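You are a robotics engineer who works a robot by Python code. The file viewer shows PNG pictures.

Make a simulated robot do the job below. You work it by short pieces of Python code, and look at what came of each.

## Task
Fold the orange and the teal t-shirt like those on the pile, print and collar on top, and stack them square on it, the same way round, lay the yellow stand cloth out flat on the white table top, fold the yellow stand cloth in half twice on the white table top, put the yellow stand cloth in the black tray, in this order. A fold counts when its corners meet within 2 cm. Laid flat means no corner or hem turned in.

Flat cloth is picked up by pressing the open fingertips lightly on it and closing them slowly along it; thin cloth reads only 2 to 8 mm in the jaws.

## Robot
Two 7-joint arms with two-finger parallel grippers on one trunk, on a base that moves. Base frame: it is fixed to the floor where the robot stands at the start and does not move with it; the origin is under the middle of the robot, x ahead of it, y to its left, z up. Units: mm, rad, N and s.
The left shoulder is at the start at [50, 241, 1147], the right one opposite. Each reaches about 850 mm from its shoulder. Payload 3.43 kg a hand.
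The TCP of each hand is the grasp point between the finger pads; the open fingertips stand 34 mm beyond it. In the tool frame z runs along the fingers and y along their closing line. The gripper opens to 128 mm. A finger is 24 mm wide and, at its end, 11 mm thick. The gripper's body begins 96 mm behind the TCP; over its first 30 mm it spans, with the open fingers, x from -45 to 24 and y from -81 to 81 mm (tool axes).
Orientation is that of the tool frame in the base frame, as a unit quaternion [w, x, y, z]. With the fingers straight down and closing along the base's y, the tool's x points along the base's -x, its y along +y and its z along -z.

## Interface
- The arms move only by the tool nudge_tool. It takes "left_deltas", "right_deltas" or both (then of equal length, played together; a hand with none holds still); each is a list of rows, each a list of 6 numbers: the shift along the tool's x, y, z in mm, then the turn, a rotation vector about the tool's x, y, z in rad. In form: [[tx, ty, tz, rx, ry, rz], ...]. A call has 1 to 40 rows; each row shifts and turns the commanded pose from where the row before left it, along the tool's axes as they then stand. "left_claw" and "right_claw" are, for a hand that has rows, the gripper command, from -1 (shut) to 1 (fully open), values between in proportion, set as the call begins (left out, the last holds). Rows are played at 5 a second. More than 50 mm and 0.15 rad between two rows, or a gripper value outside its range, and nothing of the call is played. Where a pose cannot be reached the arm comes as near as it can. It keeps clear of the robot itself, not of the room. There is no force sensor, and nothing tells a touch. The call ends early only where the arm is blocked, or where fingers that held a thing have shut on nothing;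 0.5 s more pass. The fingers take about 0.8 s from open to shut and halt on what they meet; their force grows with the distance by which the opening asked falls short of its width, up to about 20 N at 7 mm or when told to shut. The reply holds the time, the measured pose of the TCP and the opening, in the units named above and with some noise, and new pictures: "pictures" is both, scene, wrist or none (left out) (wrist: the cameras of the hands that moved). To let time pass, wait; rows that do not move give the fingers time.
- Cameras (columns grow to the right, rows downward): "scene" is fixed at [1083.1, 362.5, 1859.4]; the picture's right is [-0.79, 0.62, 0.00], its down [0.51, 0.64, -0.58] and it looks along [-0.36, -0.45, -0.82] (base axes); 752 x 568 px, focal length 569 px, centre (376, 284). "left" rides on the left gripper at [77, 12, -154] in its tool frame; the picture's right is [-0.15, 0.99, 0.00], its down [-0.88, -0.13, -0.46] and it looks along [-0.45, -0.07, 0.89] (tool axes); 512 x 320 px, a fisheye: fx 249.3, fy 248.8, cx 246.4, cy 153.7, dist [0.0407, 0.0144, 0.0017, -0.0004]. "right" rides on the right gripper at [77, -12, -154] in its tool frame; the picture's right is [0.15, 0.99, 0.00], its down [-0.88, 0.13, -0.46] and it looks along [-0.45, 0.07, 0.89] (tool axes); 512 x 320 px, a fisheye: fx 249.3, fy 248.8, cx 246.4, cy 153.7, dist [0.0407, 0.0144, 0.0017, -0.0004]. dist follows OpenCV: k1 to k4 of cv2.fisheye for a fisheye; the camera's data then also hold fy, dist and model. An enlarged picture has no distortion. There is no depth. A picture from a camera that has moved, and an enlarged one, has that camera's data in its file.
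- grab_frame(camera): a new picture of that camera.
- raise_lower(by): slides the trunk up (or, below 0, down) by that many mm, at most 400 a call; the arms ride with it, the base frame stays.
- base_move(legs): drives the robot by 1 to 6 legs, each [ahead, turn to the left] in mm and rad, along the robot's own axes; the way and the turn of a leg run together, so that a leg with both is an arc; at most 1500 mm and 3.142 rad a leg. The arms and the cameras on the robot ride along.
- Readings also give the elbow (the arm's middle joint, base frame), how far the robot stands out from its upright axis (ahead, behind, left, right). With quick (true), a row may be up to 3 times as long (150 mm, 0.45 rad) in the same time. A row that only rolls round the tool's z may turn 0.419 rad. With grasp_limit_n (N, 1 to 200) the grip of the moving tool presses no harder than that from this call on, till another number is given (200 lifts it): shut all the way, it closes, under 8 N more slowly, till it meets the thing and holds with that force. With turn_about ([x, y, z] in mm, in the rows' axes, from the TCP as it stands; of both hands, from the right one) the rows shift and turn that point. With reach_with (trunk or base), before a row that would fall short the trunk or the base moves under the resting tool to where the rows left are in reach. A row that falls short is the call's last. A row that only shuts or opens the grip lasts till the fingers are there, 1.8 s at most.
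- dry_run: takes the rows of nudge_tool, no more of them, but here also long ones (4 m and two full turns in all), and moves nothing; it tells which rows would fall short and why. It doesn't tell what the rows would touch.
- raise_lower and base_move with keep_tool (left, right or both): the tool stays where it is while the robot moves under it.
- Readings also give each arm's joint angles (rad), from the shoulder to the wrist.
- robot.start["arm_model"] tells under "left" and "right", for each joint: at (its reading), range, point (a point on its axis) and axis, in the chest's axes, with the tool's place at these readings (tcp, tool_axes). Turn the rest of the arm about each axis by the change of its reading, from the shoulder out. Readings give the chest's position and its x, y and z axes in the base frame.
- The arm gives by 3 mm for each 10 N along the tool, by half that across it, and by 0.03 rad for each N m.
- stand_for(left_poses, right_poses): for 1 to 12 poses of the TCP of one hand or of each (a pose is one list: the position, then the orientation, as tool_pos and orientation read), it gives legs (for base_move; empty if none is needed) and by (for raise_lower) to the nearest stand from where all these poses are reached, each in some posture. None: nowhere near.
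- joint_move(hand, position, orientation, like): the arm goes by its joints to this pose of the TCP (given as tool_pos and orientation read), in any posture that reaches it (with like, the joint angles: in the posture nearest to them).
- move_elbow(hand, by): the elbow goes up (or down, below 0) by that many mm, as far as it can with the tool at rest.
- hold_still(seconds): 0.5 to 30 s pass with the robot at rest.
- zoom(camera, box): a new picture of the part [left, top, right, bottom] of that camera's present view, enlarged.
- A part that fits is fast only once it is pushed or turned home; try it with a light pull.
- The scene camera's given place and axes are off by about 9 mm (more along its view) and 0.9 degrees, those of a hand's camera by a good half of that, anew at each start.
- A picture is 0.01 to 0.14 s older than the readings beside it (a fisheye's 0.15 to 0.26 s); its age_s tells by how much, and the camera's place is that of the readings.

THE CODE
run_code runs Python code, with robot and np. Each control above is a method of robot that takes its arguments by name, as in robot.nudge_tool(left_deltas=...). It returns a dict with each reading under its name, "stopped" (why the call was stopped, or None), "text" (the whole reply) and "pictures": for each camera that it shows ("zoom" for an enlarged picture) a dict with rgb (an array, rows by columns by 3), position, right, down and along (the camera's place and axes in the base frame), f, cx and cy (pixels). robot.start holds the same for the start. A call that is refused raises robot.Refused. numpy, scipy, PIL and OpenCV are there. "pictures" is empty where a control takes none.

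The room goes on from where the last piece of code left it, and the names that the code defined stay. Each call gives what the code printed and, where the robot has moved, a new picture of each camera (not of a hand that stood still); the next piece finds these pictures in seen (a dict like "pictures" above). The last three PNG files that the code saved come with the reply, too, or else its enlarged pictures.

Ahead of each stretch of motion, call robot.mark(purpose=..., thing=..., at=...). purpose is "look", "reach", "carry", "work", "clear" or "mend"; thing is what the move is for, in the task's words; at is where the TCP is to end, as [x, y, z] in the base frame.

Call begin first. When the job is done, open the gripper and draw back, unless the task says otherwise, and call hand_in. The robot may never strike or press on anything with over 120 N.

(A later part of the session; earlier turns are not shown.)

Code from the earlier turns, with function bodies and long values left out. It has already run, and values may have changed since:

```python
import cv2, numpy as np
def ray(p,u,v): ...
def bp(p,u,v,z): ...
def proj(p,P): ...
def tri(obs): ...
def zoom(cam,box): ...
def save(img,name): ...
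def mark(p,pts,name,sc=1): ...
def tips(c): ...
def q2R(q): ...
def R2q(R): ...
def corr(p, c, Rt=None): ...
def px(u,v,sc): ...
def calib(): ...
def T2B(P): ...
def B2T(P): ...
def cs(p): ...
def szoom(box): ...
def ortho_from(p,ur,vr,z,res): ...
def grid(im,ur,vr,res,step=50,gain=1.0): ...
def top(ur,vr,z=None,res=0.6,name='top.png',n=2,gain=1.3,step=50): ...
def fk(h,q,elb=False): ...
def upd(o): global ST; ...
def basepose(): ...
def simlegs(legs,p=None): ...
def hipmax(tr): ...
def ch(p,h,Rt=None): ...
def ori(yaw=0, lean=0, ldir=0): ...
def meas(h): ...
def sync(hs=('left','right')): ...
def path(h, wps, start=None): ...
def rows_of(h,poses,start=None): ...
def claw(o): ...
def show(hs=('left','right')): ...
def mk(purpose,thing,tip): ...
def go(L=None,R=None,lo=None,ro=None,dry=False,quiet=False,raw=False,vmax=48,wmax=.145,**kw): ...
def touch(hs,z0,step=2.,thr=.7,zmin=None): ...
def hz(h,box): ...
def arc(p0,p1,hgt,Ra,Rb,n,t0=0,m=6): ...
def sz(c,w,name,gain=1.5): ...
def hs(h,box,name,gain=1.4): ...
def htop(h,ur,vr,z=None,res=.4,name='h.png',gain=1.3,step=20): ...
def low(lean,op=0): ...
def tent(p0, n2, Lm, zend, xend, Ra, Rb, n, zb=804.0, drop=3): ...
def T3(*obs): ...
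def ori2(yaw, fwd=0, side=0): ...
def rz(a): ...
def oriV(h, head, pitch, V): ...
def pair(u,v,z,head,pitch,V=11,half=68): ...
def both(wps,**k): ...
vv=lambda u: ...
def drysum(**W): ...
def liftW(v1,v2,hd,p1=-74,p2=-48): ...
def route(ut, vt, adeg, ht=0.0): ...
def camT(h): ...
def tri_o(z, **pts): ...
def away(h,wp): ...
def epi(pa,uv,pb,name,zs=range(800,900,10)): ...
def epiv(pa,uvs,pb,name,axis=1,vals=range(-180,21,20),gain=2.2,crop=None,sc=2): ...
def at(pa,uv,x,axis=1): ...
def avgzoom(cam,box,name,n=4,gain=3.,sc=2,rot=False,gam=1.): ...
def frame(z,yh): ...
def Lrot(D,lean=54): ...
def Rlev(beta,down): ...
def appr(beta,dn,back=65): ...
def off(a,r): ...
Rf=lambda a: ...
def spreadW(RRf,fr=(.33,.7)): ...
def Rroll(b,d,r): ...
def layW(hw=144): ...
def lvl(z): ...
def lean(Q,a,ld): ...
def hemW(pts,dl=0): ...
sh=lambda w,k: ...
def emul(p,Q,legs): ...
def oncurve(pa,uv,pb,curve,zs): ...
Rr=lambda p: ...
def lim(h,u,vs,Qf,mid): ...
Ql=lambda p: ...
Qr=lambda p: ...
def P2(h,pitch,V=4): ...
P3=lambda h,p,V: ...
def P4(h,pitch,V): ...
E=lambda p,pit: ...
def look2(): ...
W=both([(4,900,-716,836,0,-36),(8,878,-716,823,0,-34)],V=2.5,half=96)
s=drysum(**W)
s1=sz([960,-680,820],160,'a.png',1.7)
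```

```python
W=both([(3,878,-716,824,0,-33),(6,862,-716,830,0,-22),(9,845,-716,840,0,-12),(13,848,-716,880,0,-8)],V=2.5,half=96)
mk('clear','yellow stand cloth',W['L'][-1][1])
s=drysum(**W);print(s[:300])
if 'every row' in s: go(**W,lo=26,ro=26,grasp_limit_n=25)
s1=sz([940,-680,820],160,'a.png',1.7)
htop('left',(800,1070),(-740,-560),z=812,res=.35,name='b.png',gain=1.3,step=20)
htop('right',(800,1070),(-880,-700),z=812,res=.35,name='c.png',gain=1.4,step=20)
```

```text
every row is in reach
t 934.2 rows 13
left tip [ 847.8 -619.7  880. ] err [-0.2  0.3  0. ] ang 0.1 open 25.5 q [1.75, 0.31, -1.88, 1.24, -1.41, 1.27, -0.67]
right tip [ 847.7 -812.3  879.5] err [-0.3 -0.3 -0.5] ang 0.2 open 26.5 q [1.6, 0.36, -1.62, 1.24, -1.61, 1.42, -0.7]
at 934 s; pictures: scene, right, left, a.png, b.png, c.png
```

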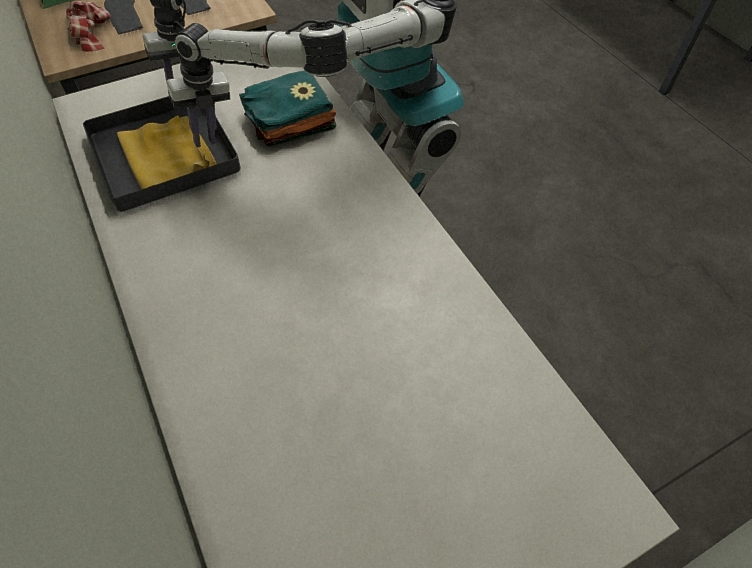

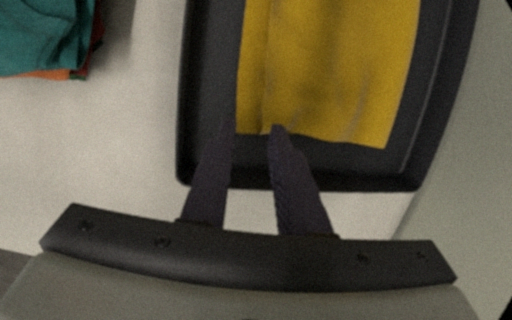

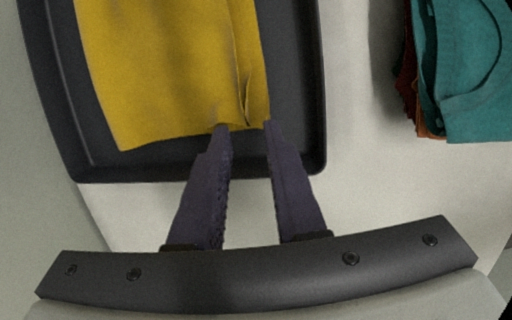

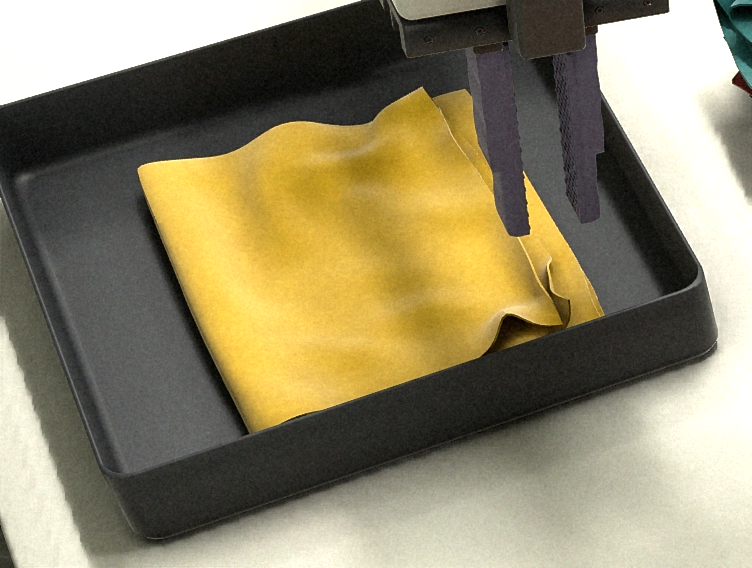

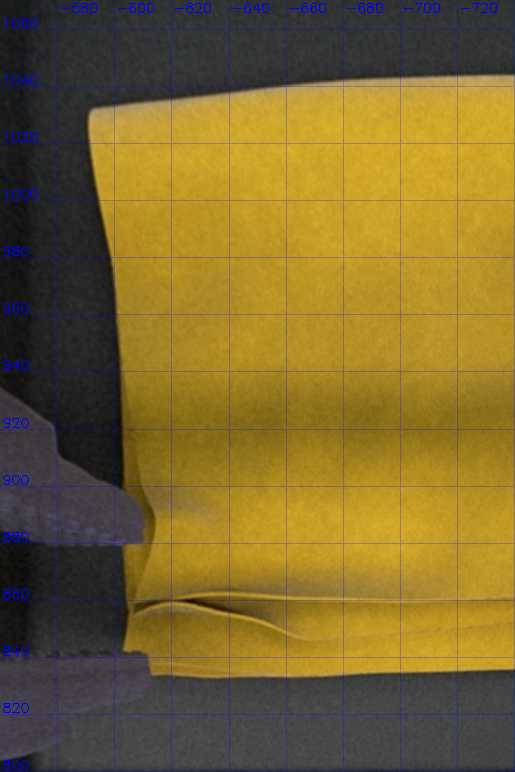

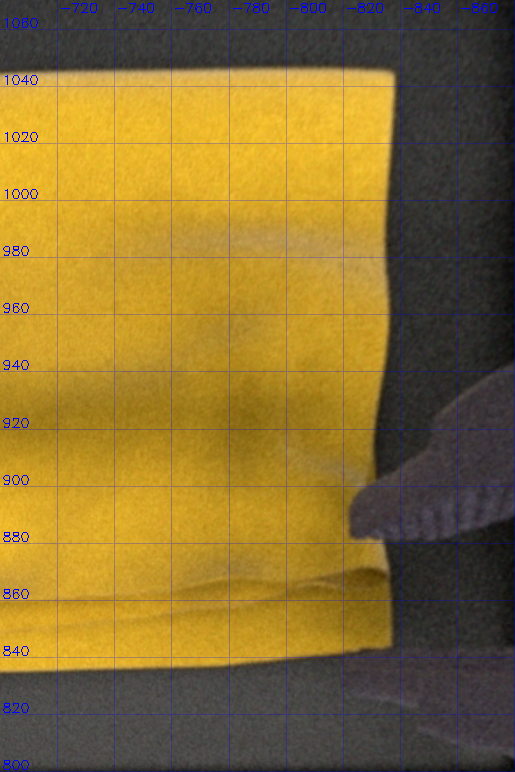

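```python
W=dict(L=[(3,(866,-621,845),Ql(-5)@np.eye(3)),(7,(867,-621,813),oriV('left',0,-4.5,2))],R=[(3,(875,-814,845),oriV('right',0,-5,2)),(7,(877,-815,813),oriV('right',0,-4.5,2))])
W['L'][0]=(3,(866,-621,845),oriV('left',0,-5,2))
mk('mend','yellow stand cloth',(867,-621,813))
s=drysum(**W);print(s[:300])
if 'every row' in s: go(**W,lo=33,ro=33)
def look3():
    sz([870,-625,815],50,'a.png',1.8)
    htop('left',(815,925),(-680,-580),z=812,res=.18,name='b.png',gain=1.4,step=10)
    htop('right',(815,925),(-860,-760),z=812,res=.18,name='c.png',gain=1.6,step=10)
look3()
```

```text
every row is in reach
t 936.1 rows 7
left tip [ 866.9 -620.6  812.2] err [-0.1  0.4 -0.8] ang 0.2 open 32.6 q [1.6, 0.2, -1.89, 0.98, -1.4, 1.24, -0.81]
right tip [ 877.2 -816.3  812.6] err [ 0.2 -1.3 -0.4] ang 0.3 open 33.3 q [1.48, 0.21, -1.64, 0.9, -1.61, 1.36, -0.89]
at 936 s; pictures: scene, right, left, a.png, b.png, c.png
```

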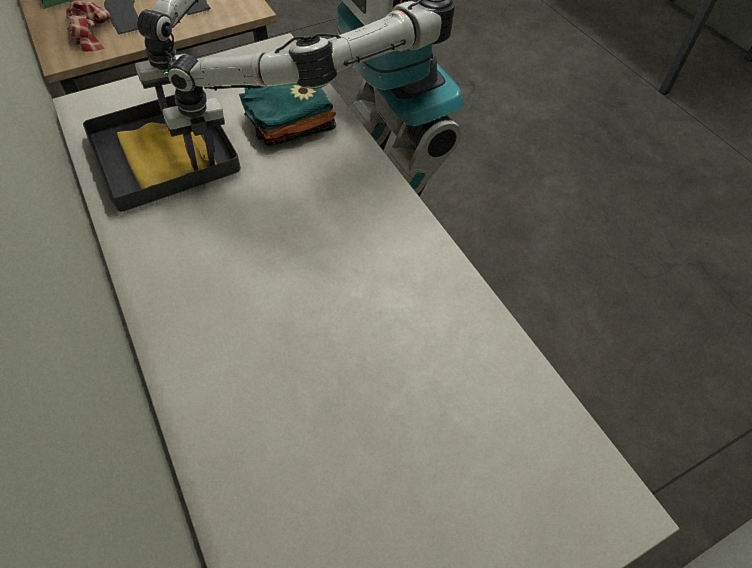

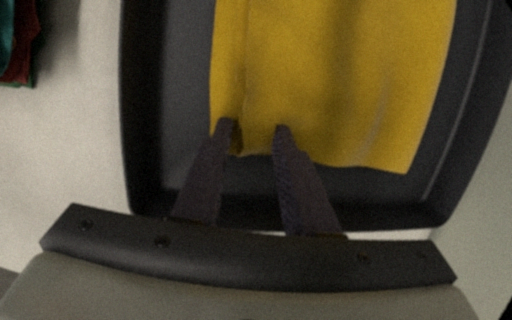

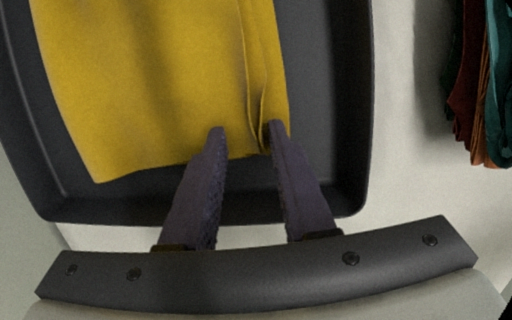

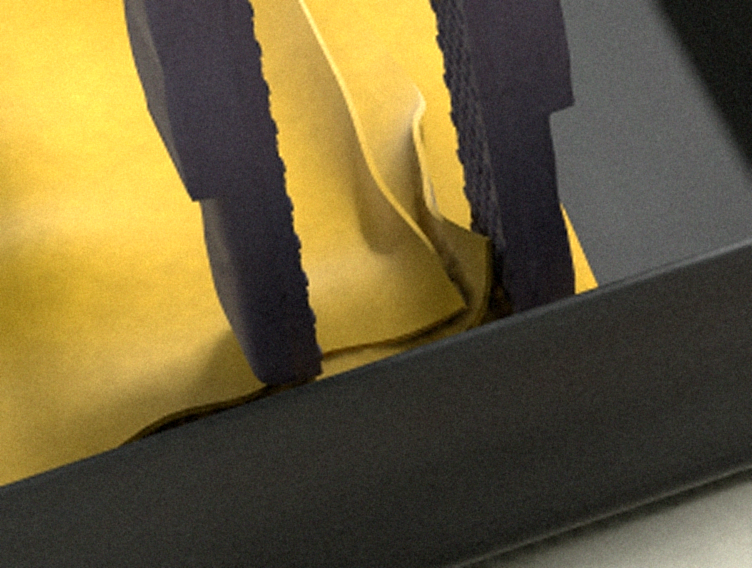

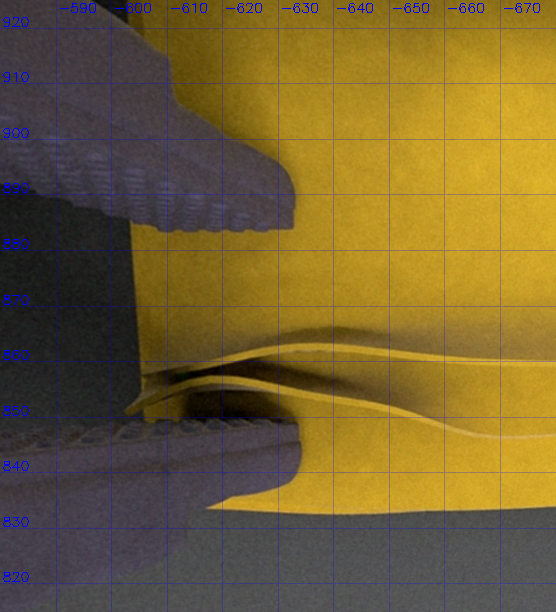

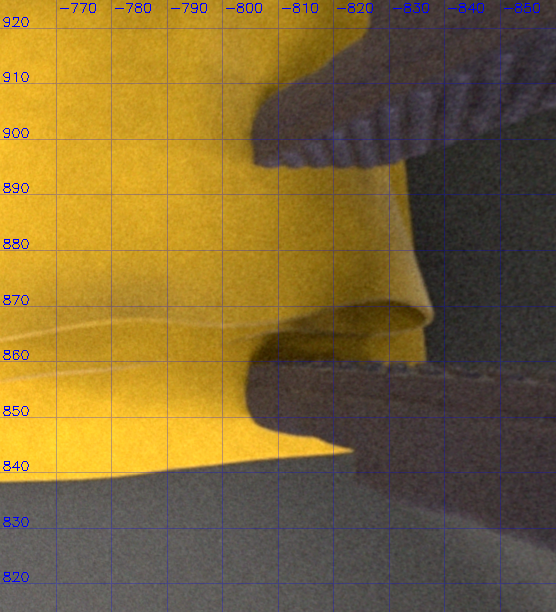

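```python
go(L=[(2,(867,-621,809.3),None),(3,None,None)],R=[(2,(877,-815,809),None),(3,None,None)])
look3()
```

```text
t 936.8 rows 3
left tip [ 866.8 -620.6  810.2] err [-0.2  0.4  0.9] ang 0.2 open 32.6 q [1.59, 0.2, -1.89, 0.98, -1.4, 1.24, -0.81]
right tip [ 877.2 -815.9  810.6] err [ 0.2 -0.9  1.6] ang 0.3 open 33.3 q [1.48, 0.21, -1.64, 0.9, -1.61, 1.36, -0.89]
at 937 s; pictures: scene, a.png, b.png, c.png
```

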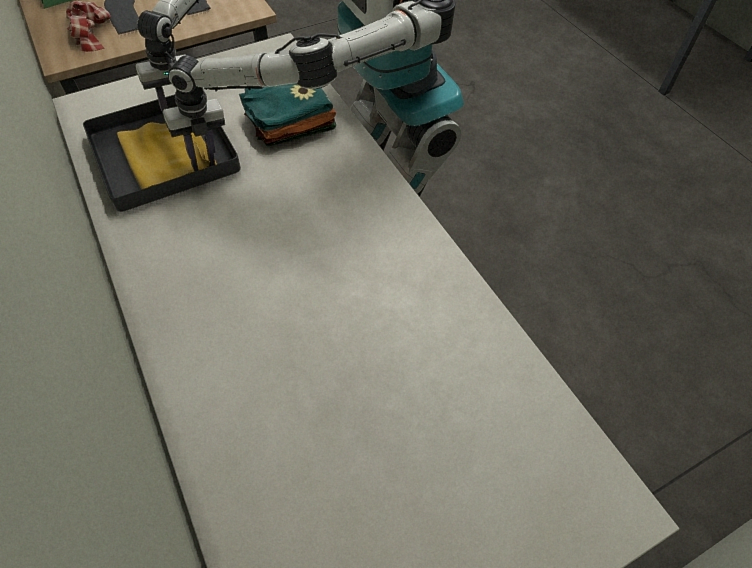

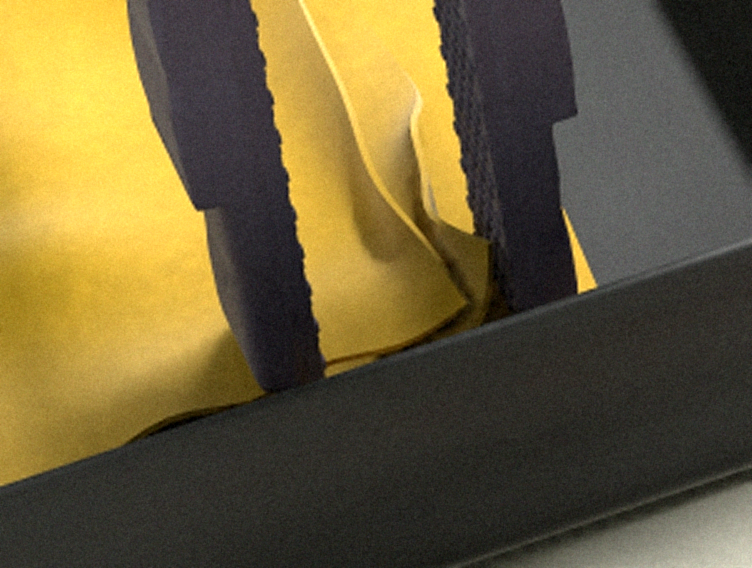

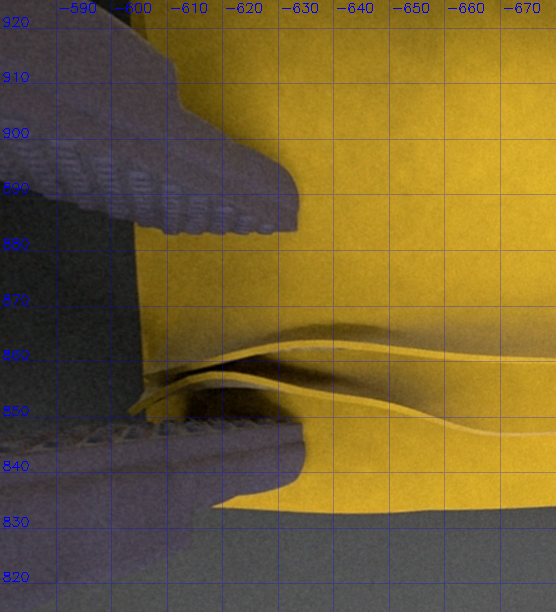

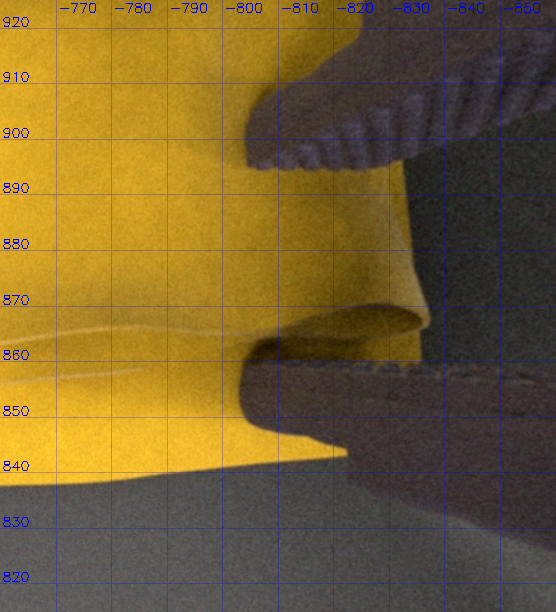

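```python
go(L=[(1,(867,-621,812),None),(6,None,None)],R=[(1,(877,-815,811.7),None),(6,None,None)],lo=0,ro=0,grasp_limit_n=7)
look3()
```

```text
t 938.5 rows 6
left tip [ 867.1 -620.3  811.5] err [ 0.1  0.7 -0.5] ang 0.2 open 12.2 q [1.59, 0.2, -1.89, 0.97, -1.4, 1.24, -0.81]
right tip [ 876.3 -816.   811.1] err [-0.7 -1.  -0.6] ang 0.2 open 12.6 q [1.48, 0.21, -1.64, 0.9, -1.61, 1.36, -0.89]
at 939 s; pictures: scene, right, left, a.png, b.png, c.png
```

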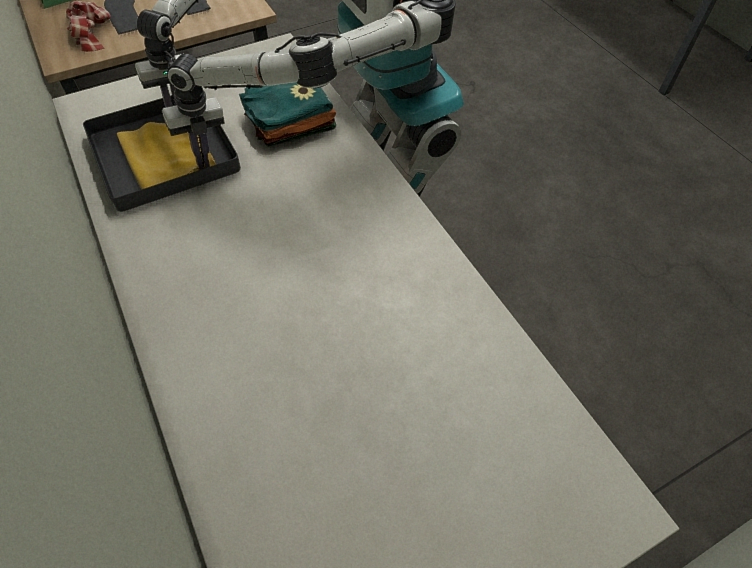

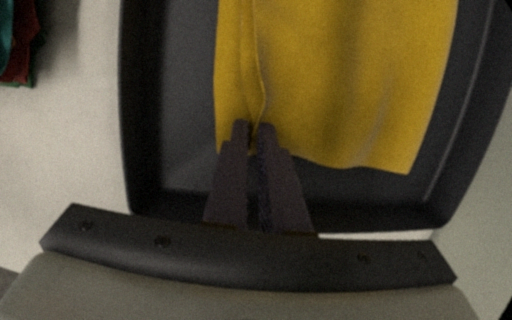

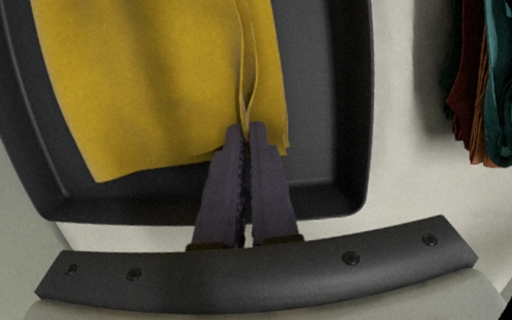

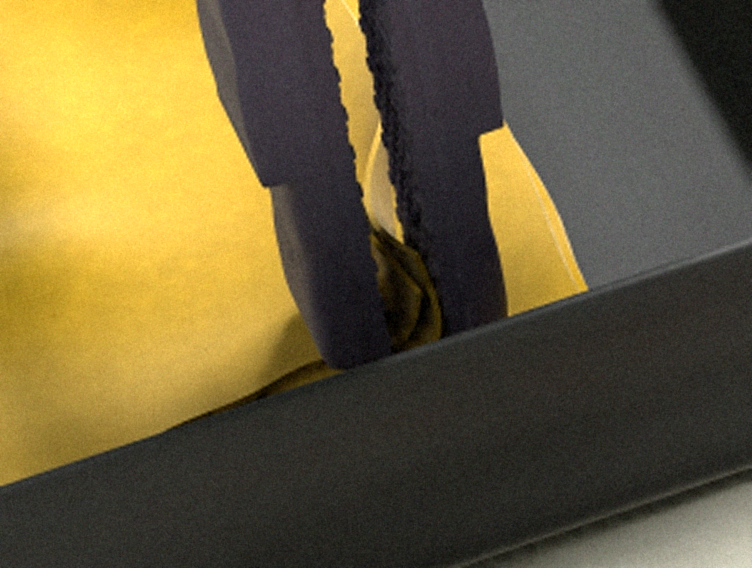

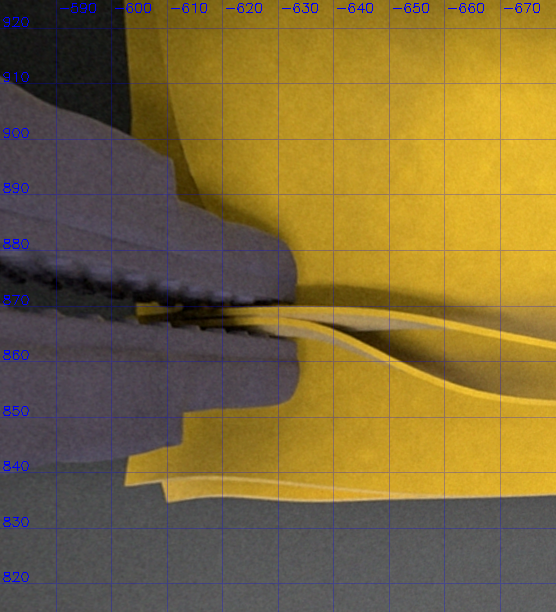

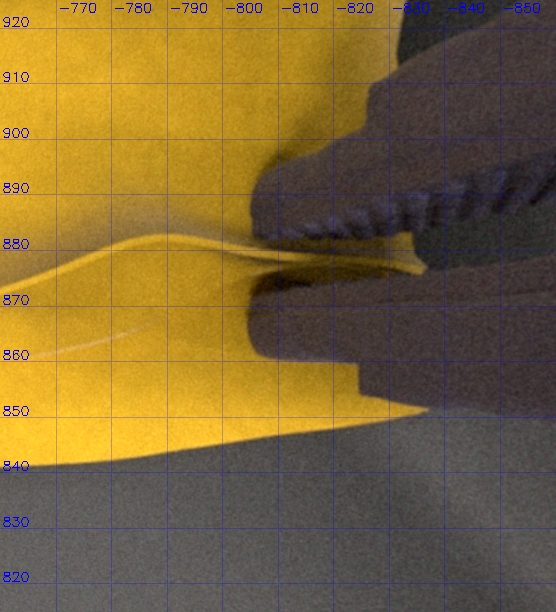

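```python
mk('mend','yellow stand cloth',(850,-620,817))
go(L=[(2,None,None),(4,(866,-621,816.5),None),(9,(850,-620,817),oriV('left',0,-10,2))],R=[(2,None,None),(4,(876,-815,816.5),None),(9,(861,-816,817),oriV('right',0,-10,2))],lo=0,ro=0,grasp_limit_n=16)
sz([940,-680,820],160,'a.png',1.7)
htop('left',(800,1070),(-740,-560),z=812,res=.35,name='b.png',gain=1.3,step=20)
htop('right',(800,1070),(-880,-700),z=812,res=.35,name='c.png',gain=1.4,step=20)
```

```text
t 941.4 rows 9
left tip [ 849.8 -619.8  817.6] err [-0.2  0.2  0.6] ang 0.1 open 3.1 q [1.68, 0.3, -1.96, 1.26, -1.48, 1.13, -0.61]
right tip [ 860.9 -816.9  817. ] err [-0.1 -0.9  0. ] ang 0.3 open 2.7 q [1.5, 0.34, -1.67, 1.19, -1.7, 1.29, -0.7]
at 941 s; pictures: scene, right, left, a.png, b.png, c.png
```

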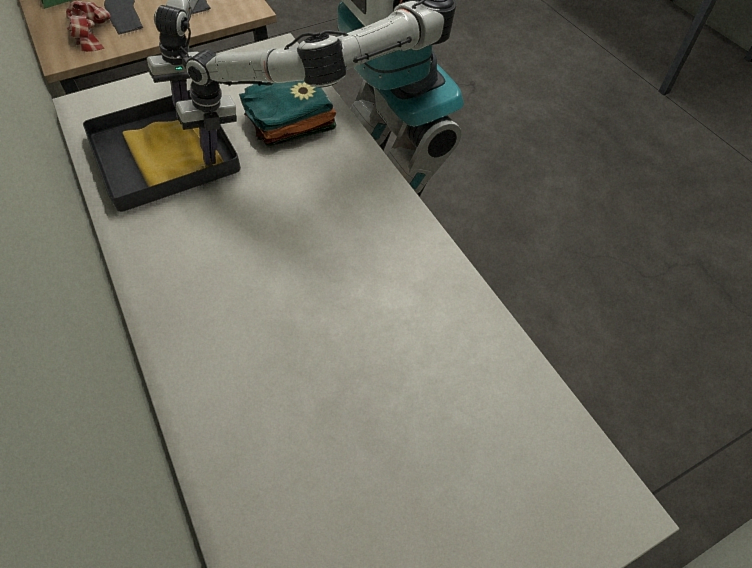

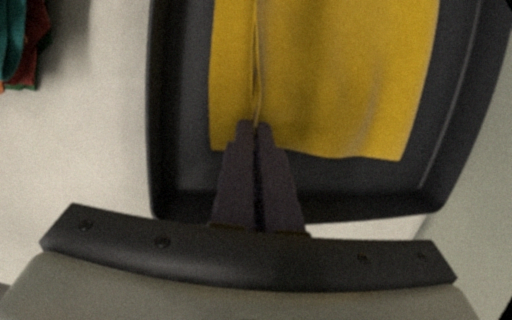

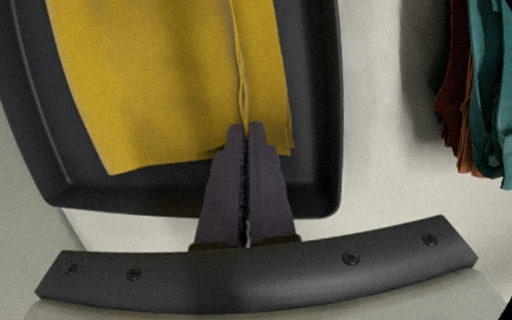

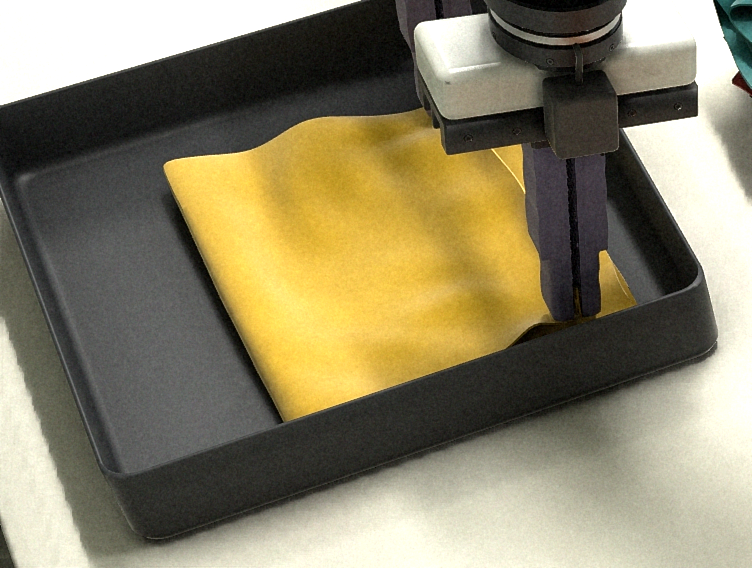

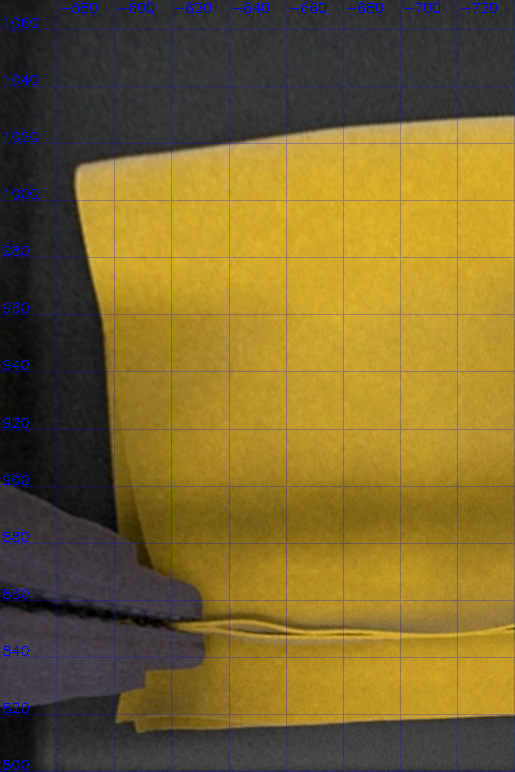

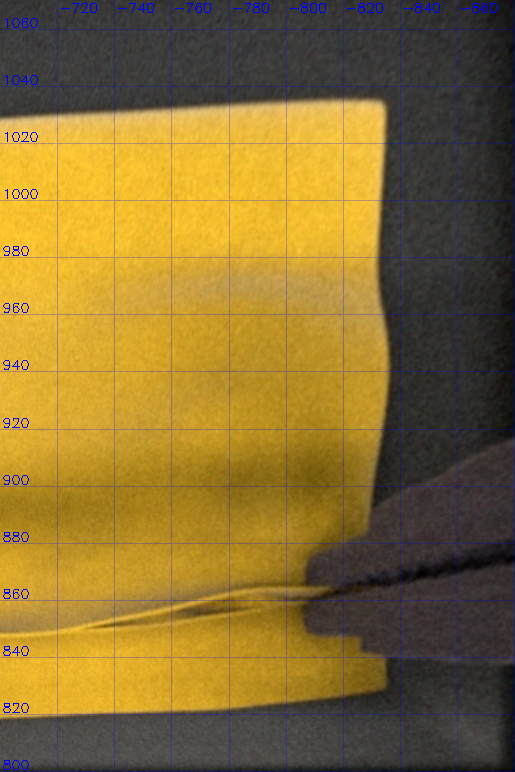

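```python
W=both([(4,895,-718,875,3,-18),(8,958,-718,945,2,-33),(12,1022,-718,998,1,-46),(16,1062,-718,1022,0,-53)],V=2.3,half=97)
mk('mend','yellow stand cloth',W['L'][-1][1])
s=drysum(**W);print(s[:300])
if 'every row' in s: go(**W,lo=0,ro=0,grasp_limit_n=20)
sz([960,-680,880],200,'a.png',1.7)
top((760,1130),(-900,-540),z=809,res=.5,name='b.png',gain=1.6,step=20)
```

```text
every row is in reach
t 945.1 rows 16
left tip [1062.3 -620.5 1022.2] err [0.3 0.5 0.2] ang 0.3 open 2.7 q [1.82, 0.2, -1.97, 0.99, -1.95, 0.79, -0.49]
right tip [1061.8 -815.3 1021.7] err [-0.2 -0.3 -0.3] ang 0.2 open 2.7 q [1.68, 0.26, -1.67, 1.0, -2.14, 0.89, -0.62]
at 946 s; pictures: scene, right, left, a.png, b.png
```

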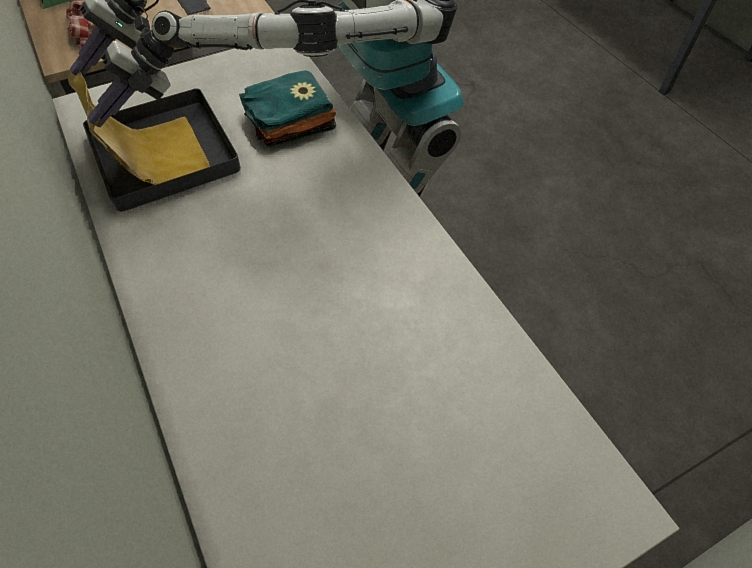

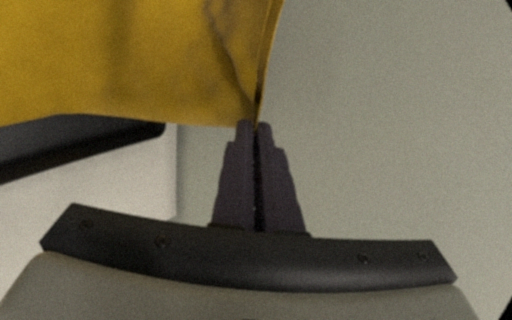

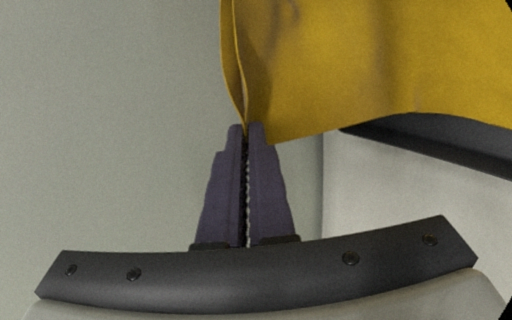

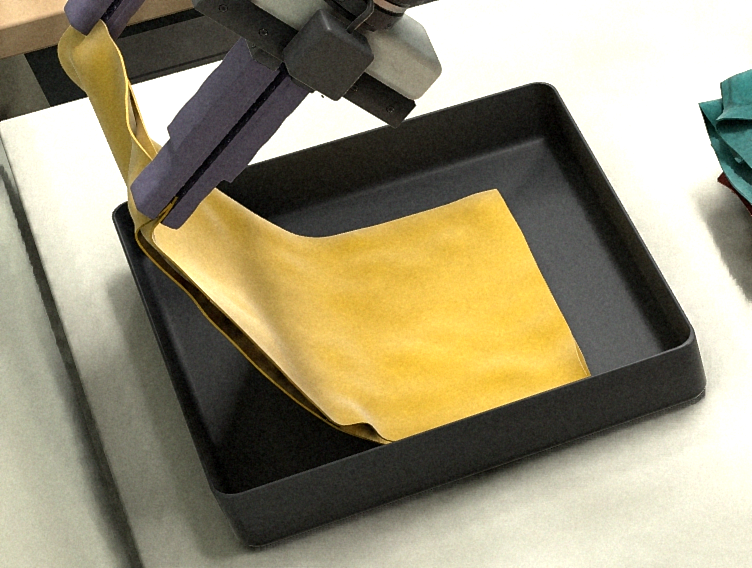

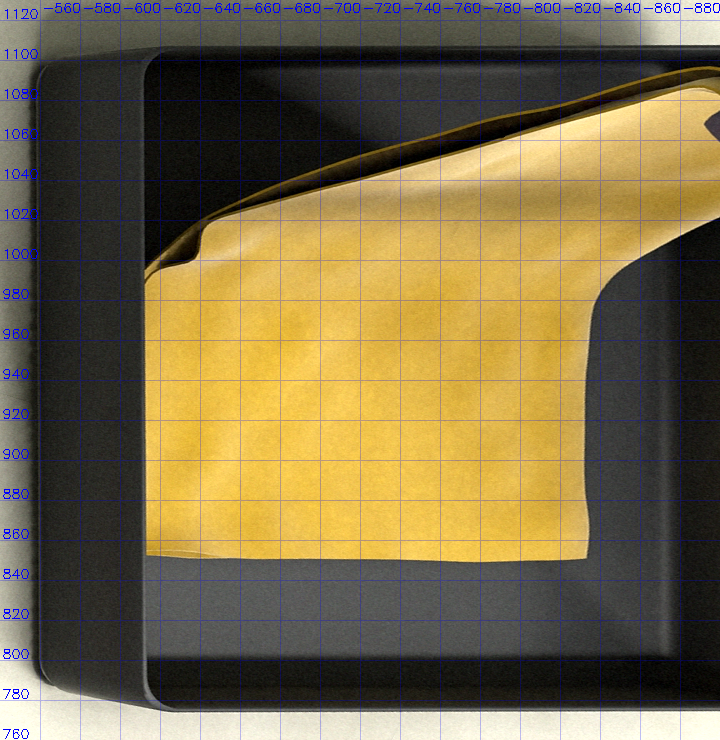

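```python
W=both([(3,1026,-718,993,0,-48),(8,962,-718,927,0,-38),(14,902,-718,860,0,-26)],V=2.3,half=97)
mk('mend','yellow stand cloth',W['L'][-1][1])
s=drysum(**W);print(s[:300])
if 'every row' in s: go(**W)
sz([940,-680,820],160,'a.png',1.7)
htop('left',(800,1070),(-740,-560),z=809,res=.35,name='b.png',gain=1.3,step=20)
htop('right',(800,1070),(-880,-700),z=809,res=.35,name='c.png',gain=1.4,step=20)
```

```text
every row is in reach
t 949.0 rows 14
left tip [ 902.  -620.7  859.6] err [-0.   0.3 -0.4] ang 0.3 open 2.7 q [1.75, 0.33, -2.0, 1.38, -1.74, 0.98, -0.42]
right tip [ 901.8 -815.8  859.5] err [-0.2 -0.8 -0.5] ang 0.2 open 2.7 q [1.56, 0.41, -1.7, 1.38, -1.93, 1.16, -0.52]
at 949 s; pictures: scene, right, left, a.png, b.png, c.png
```

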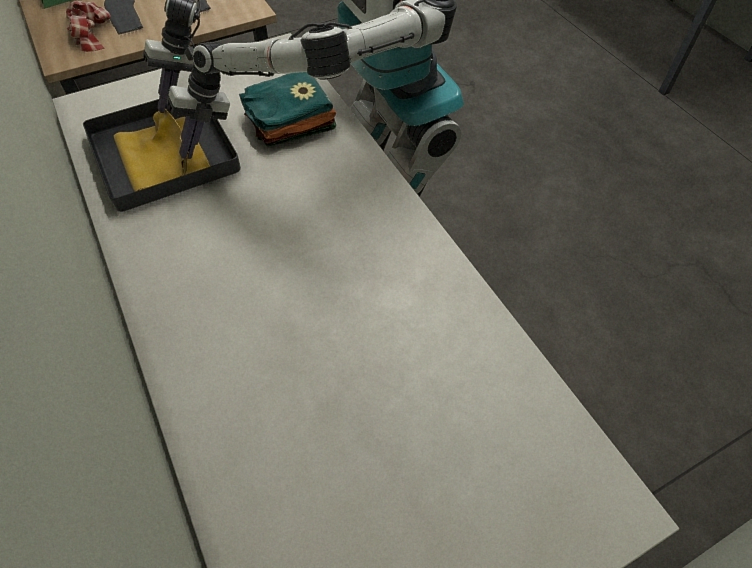

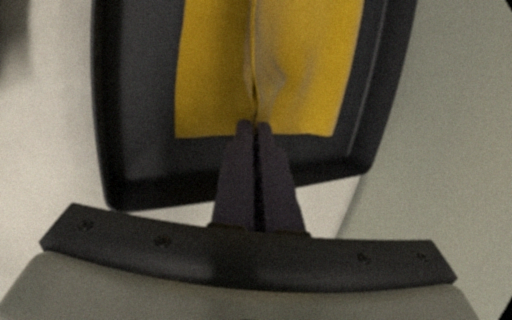

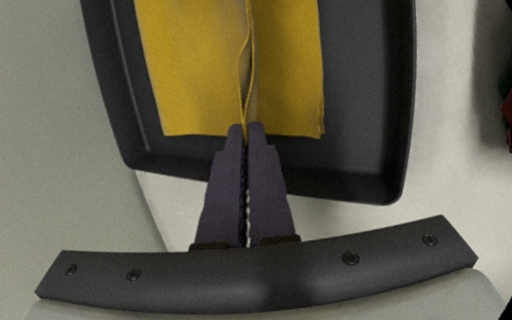

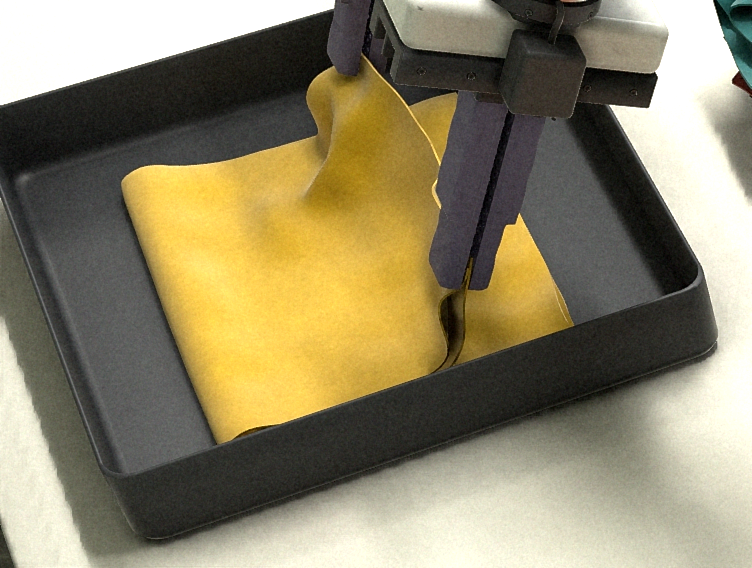

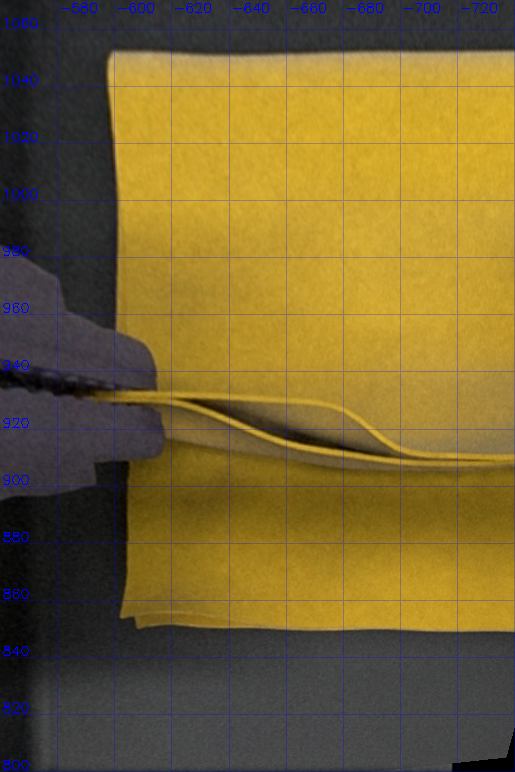

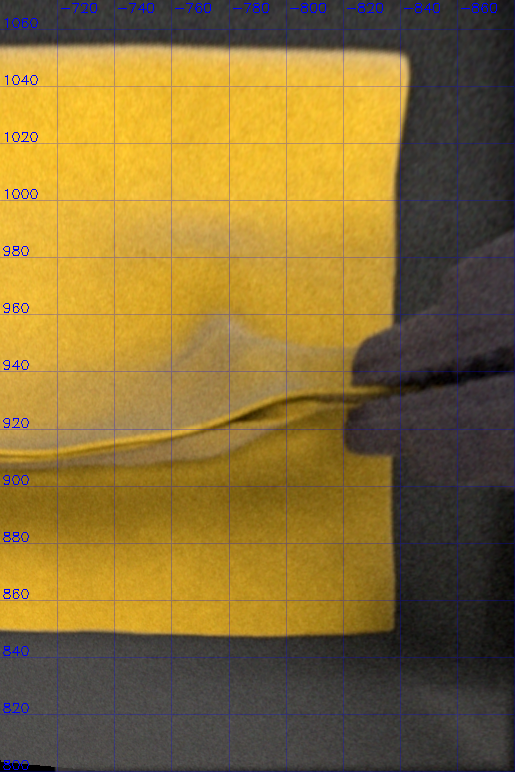

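```python
W=both([(4,880,-718,840,0,-22),(8,866,-718,821,0,-20)],V=2.3,half=97.5)
mk('mend','yellow stand cloth',W['L'][-1][1])
s=drysum(**W);print(s[:300])
if 'every row' in s: go(**W)
sz([940,-680,820],160,'a.png',1.7)
htop('left',(800,1070),(-740,-560),z=809,res=.35,name='b.png',gain=1.3,step=20)
htop('right',(800,1070),(-880,-700),z=809,res=.35,name='c.png',gain=1.4,step=20)
```

```text
every row is in reach
t 950.9 rows 8
left tip [ 866.4 -620.1  820.9] err [ 0.4  0.4 -0.1] ang 0.3 open 2.7 q [1.71, 0.34, -2.03, 1.41, -1.68, 0.99, -0.42]
right tip [ 866.  -816.2  820.5] err [ 0.  -0.7 -0.5] ang 0.2 open 2.7 q [1.52, 0.43, -1.73, 1.42, -1.89, 1.16, -0.5]
at 951 s; pictures: scene, right, left, a.png, b.png, c.png
```

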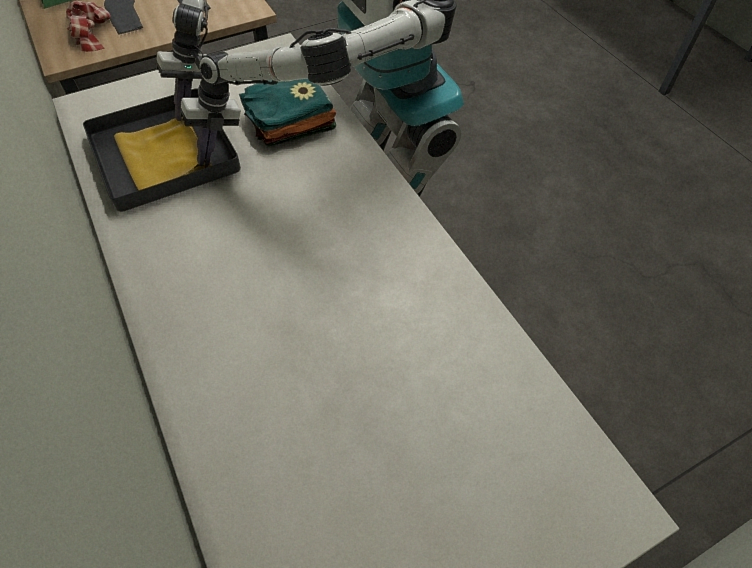

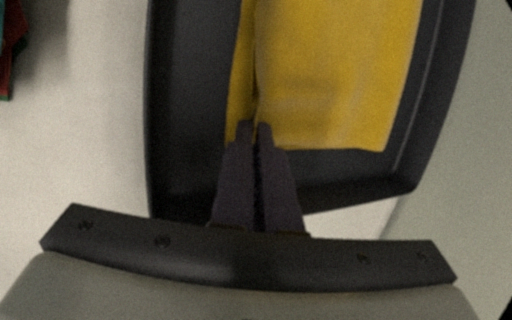

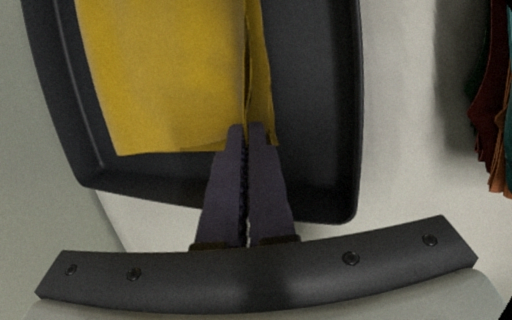

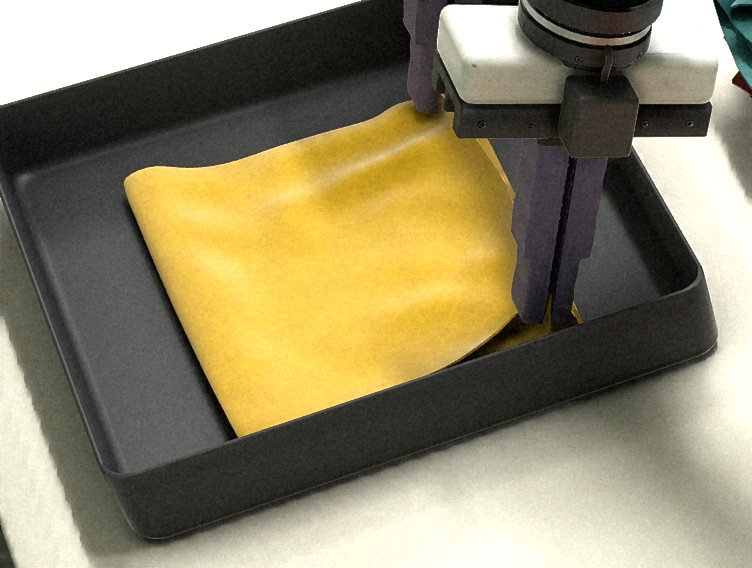

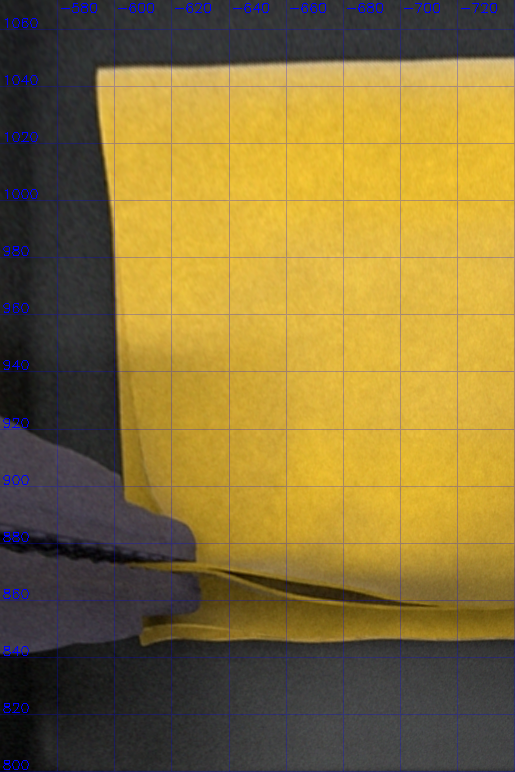

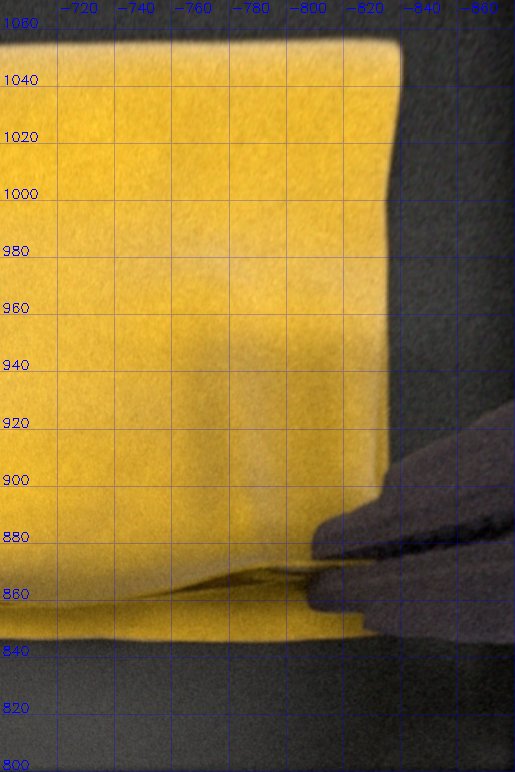

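```python
W=both([(2,864,-718,818,0,-20)],V=2.3,half=97.5)
go(**W)
W=both([(3,864,-718,818.5,0,-20),(6,850,-718,822,0,-12),(9,838,-718,828,0,-5),(13,858,-718,880,0,-6)],V=2.3,half=97.5)
mk('clear','yellow stand cloth',W['L'][-1][1])
s=drysum(**W);print(s[:300])
if 'every row' in s: go(**W,lo=22,ro=22,grasp_limit_n=25)
sz([940,-680,820],160,'a.png',1.7)
htop('left',(800,1070),(-740,-560),z=811,res=.35,name='b.png',gain=1.3,step=20)
htop('right',(800,1070),(-880,-700),z=811,res=.35,name='c.png',gain=1.4,step=20)
```

```text
t 951.8 rows 2
left tip [ 864.4 -620.2  818.3] err [0.4 0.3 0.3] ang 0.3 open 3.1 q [1.71, 0.34, -2.03, 1.42, -1.69, 0.98, -0.41]
right tip [ 863.7 -816.   818.1] err [-0.3 -0.5  0.1] ang 0.3 open 2.7 q [1.52, 0.43, -1.74, 1.43, -1.89, 1.16, -0.49]
every row is in reach
t 955.3 rows 13
left tip [ 858.5 -620.2  879.8] err [ 0.5  0.3 -0.2] ang 0.2 open 21.8 q [1.74, 0.26, -1.89, 1.11, -1.35, 1.3, -0.75]
right tip [ 857.6 -816.   879.9] err [-0.4 -0.5 -0.1] ang 0.2 open 21.8 q [1.6, 0.32, -1.63, 1.13, -1.57, 1.44, -0.77]
at 955 s; pictures: scene, right, left, a.png, b.png, c.png
```

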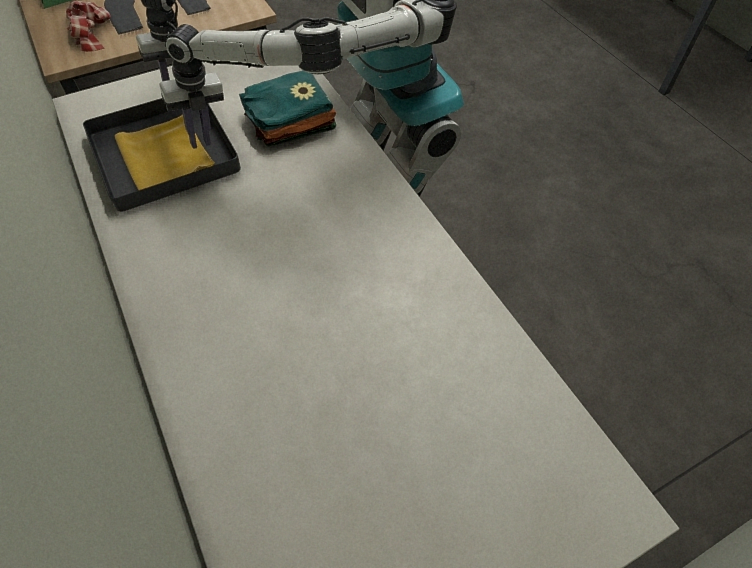

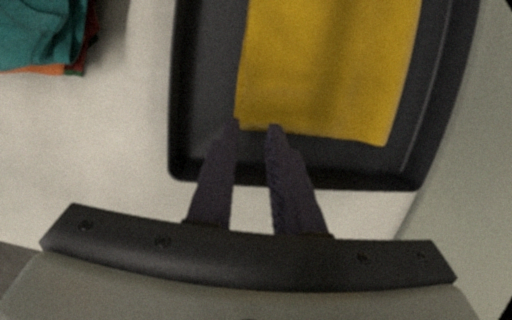

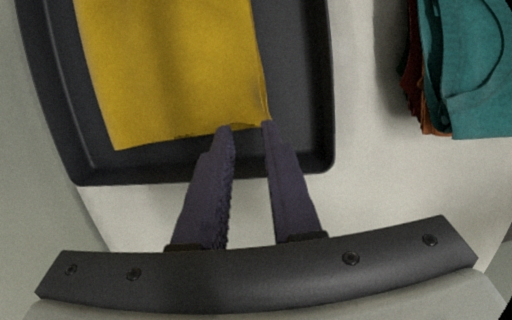

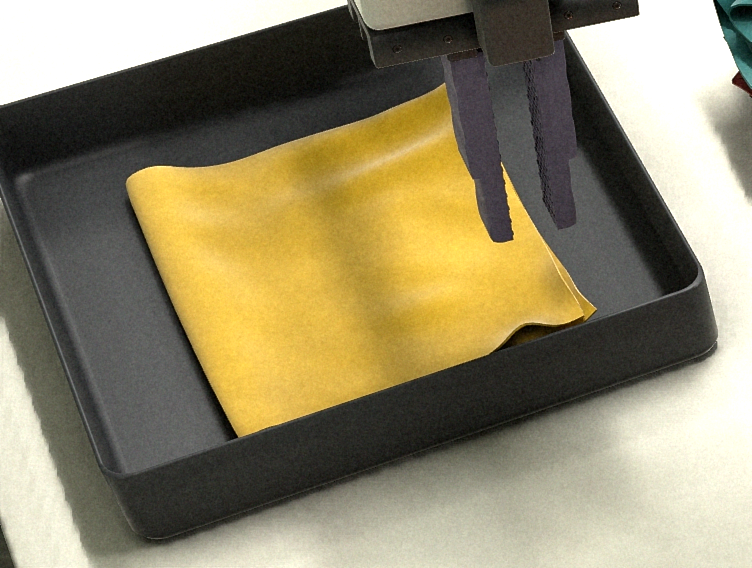

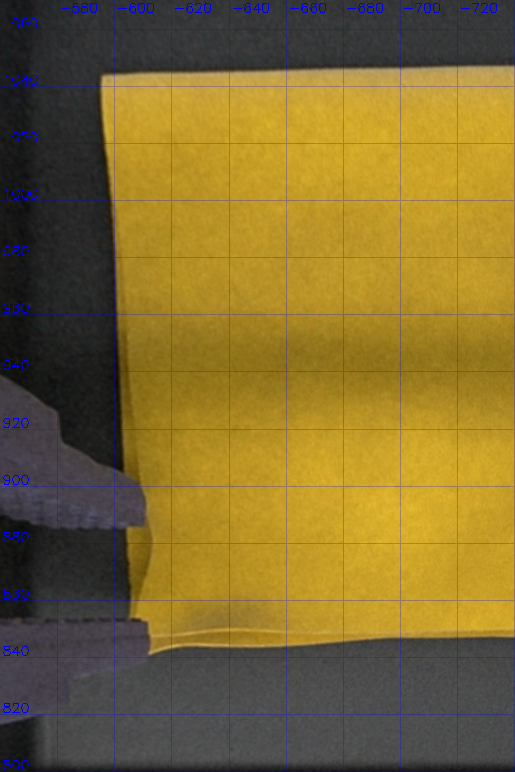

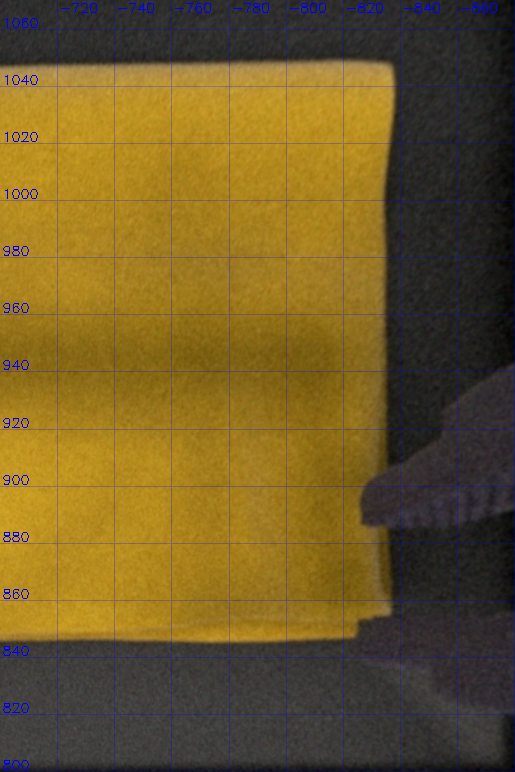

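```python
s0=sz([855,-612,815],45,'x.png',1.8)
W=dict(L=[(5,(884,-618,848),oriV('left',0,-8,2))],R=[(5,(884,-820,848),oriV('right',0,-8,2))])
mk('work','yellow stand cloth',(884,-618,848))
s=drysum(**W);print(s[:300])
if 'every row' in s: go(**W,lo=0,ro=0)
s1=sz([855,-612,815],45,'a.png',1.8)
h1=hs('left',[240,90,320,170],'b.png',1.4)
h2=hs('right',[185,85,265,165],'c.png',1.6)
```

```text
every row is in reach
t 956.9 rows 5
left tip [ 884.7 -617.2  847.7] err [ 0.7  0.8 -0.3] ang 0.2 open 0.0 q [1.67, 0.21, -1.9, 0.99, -1.4, 1.24, -0.81]
right tip [ 884.1 -820.1  847.5] err [ 0.1 -0.1 -0.5] ang 0.3 open 0.0 q [1.55, 0.26, -1.65, 0.99, -1.61, 1.36, -0.84]
at 957 s; pictures: scene, right, left, a.png, b.png, c.png
```

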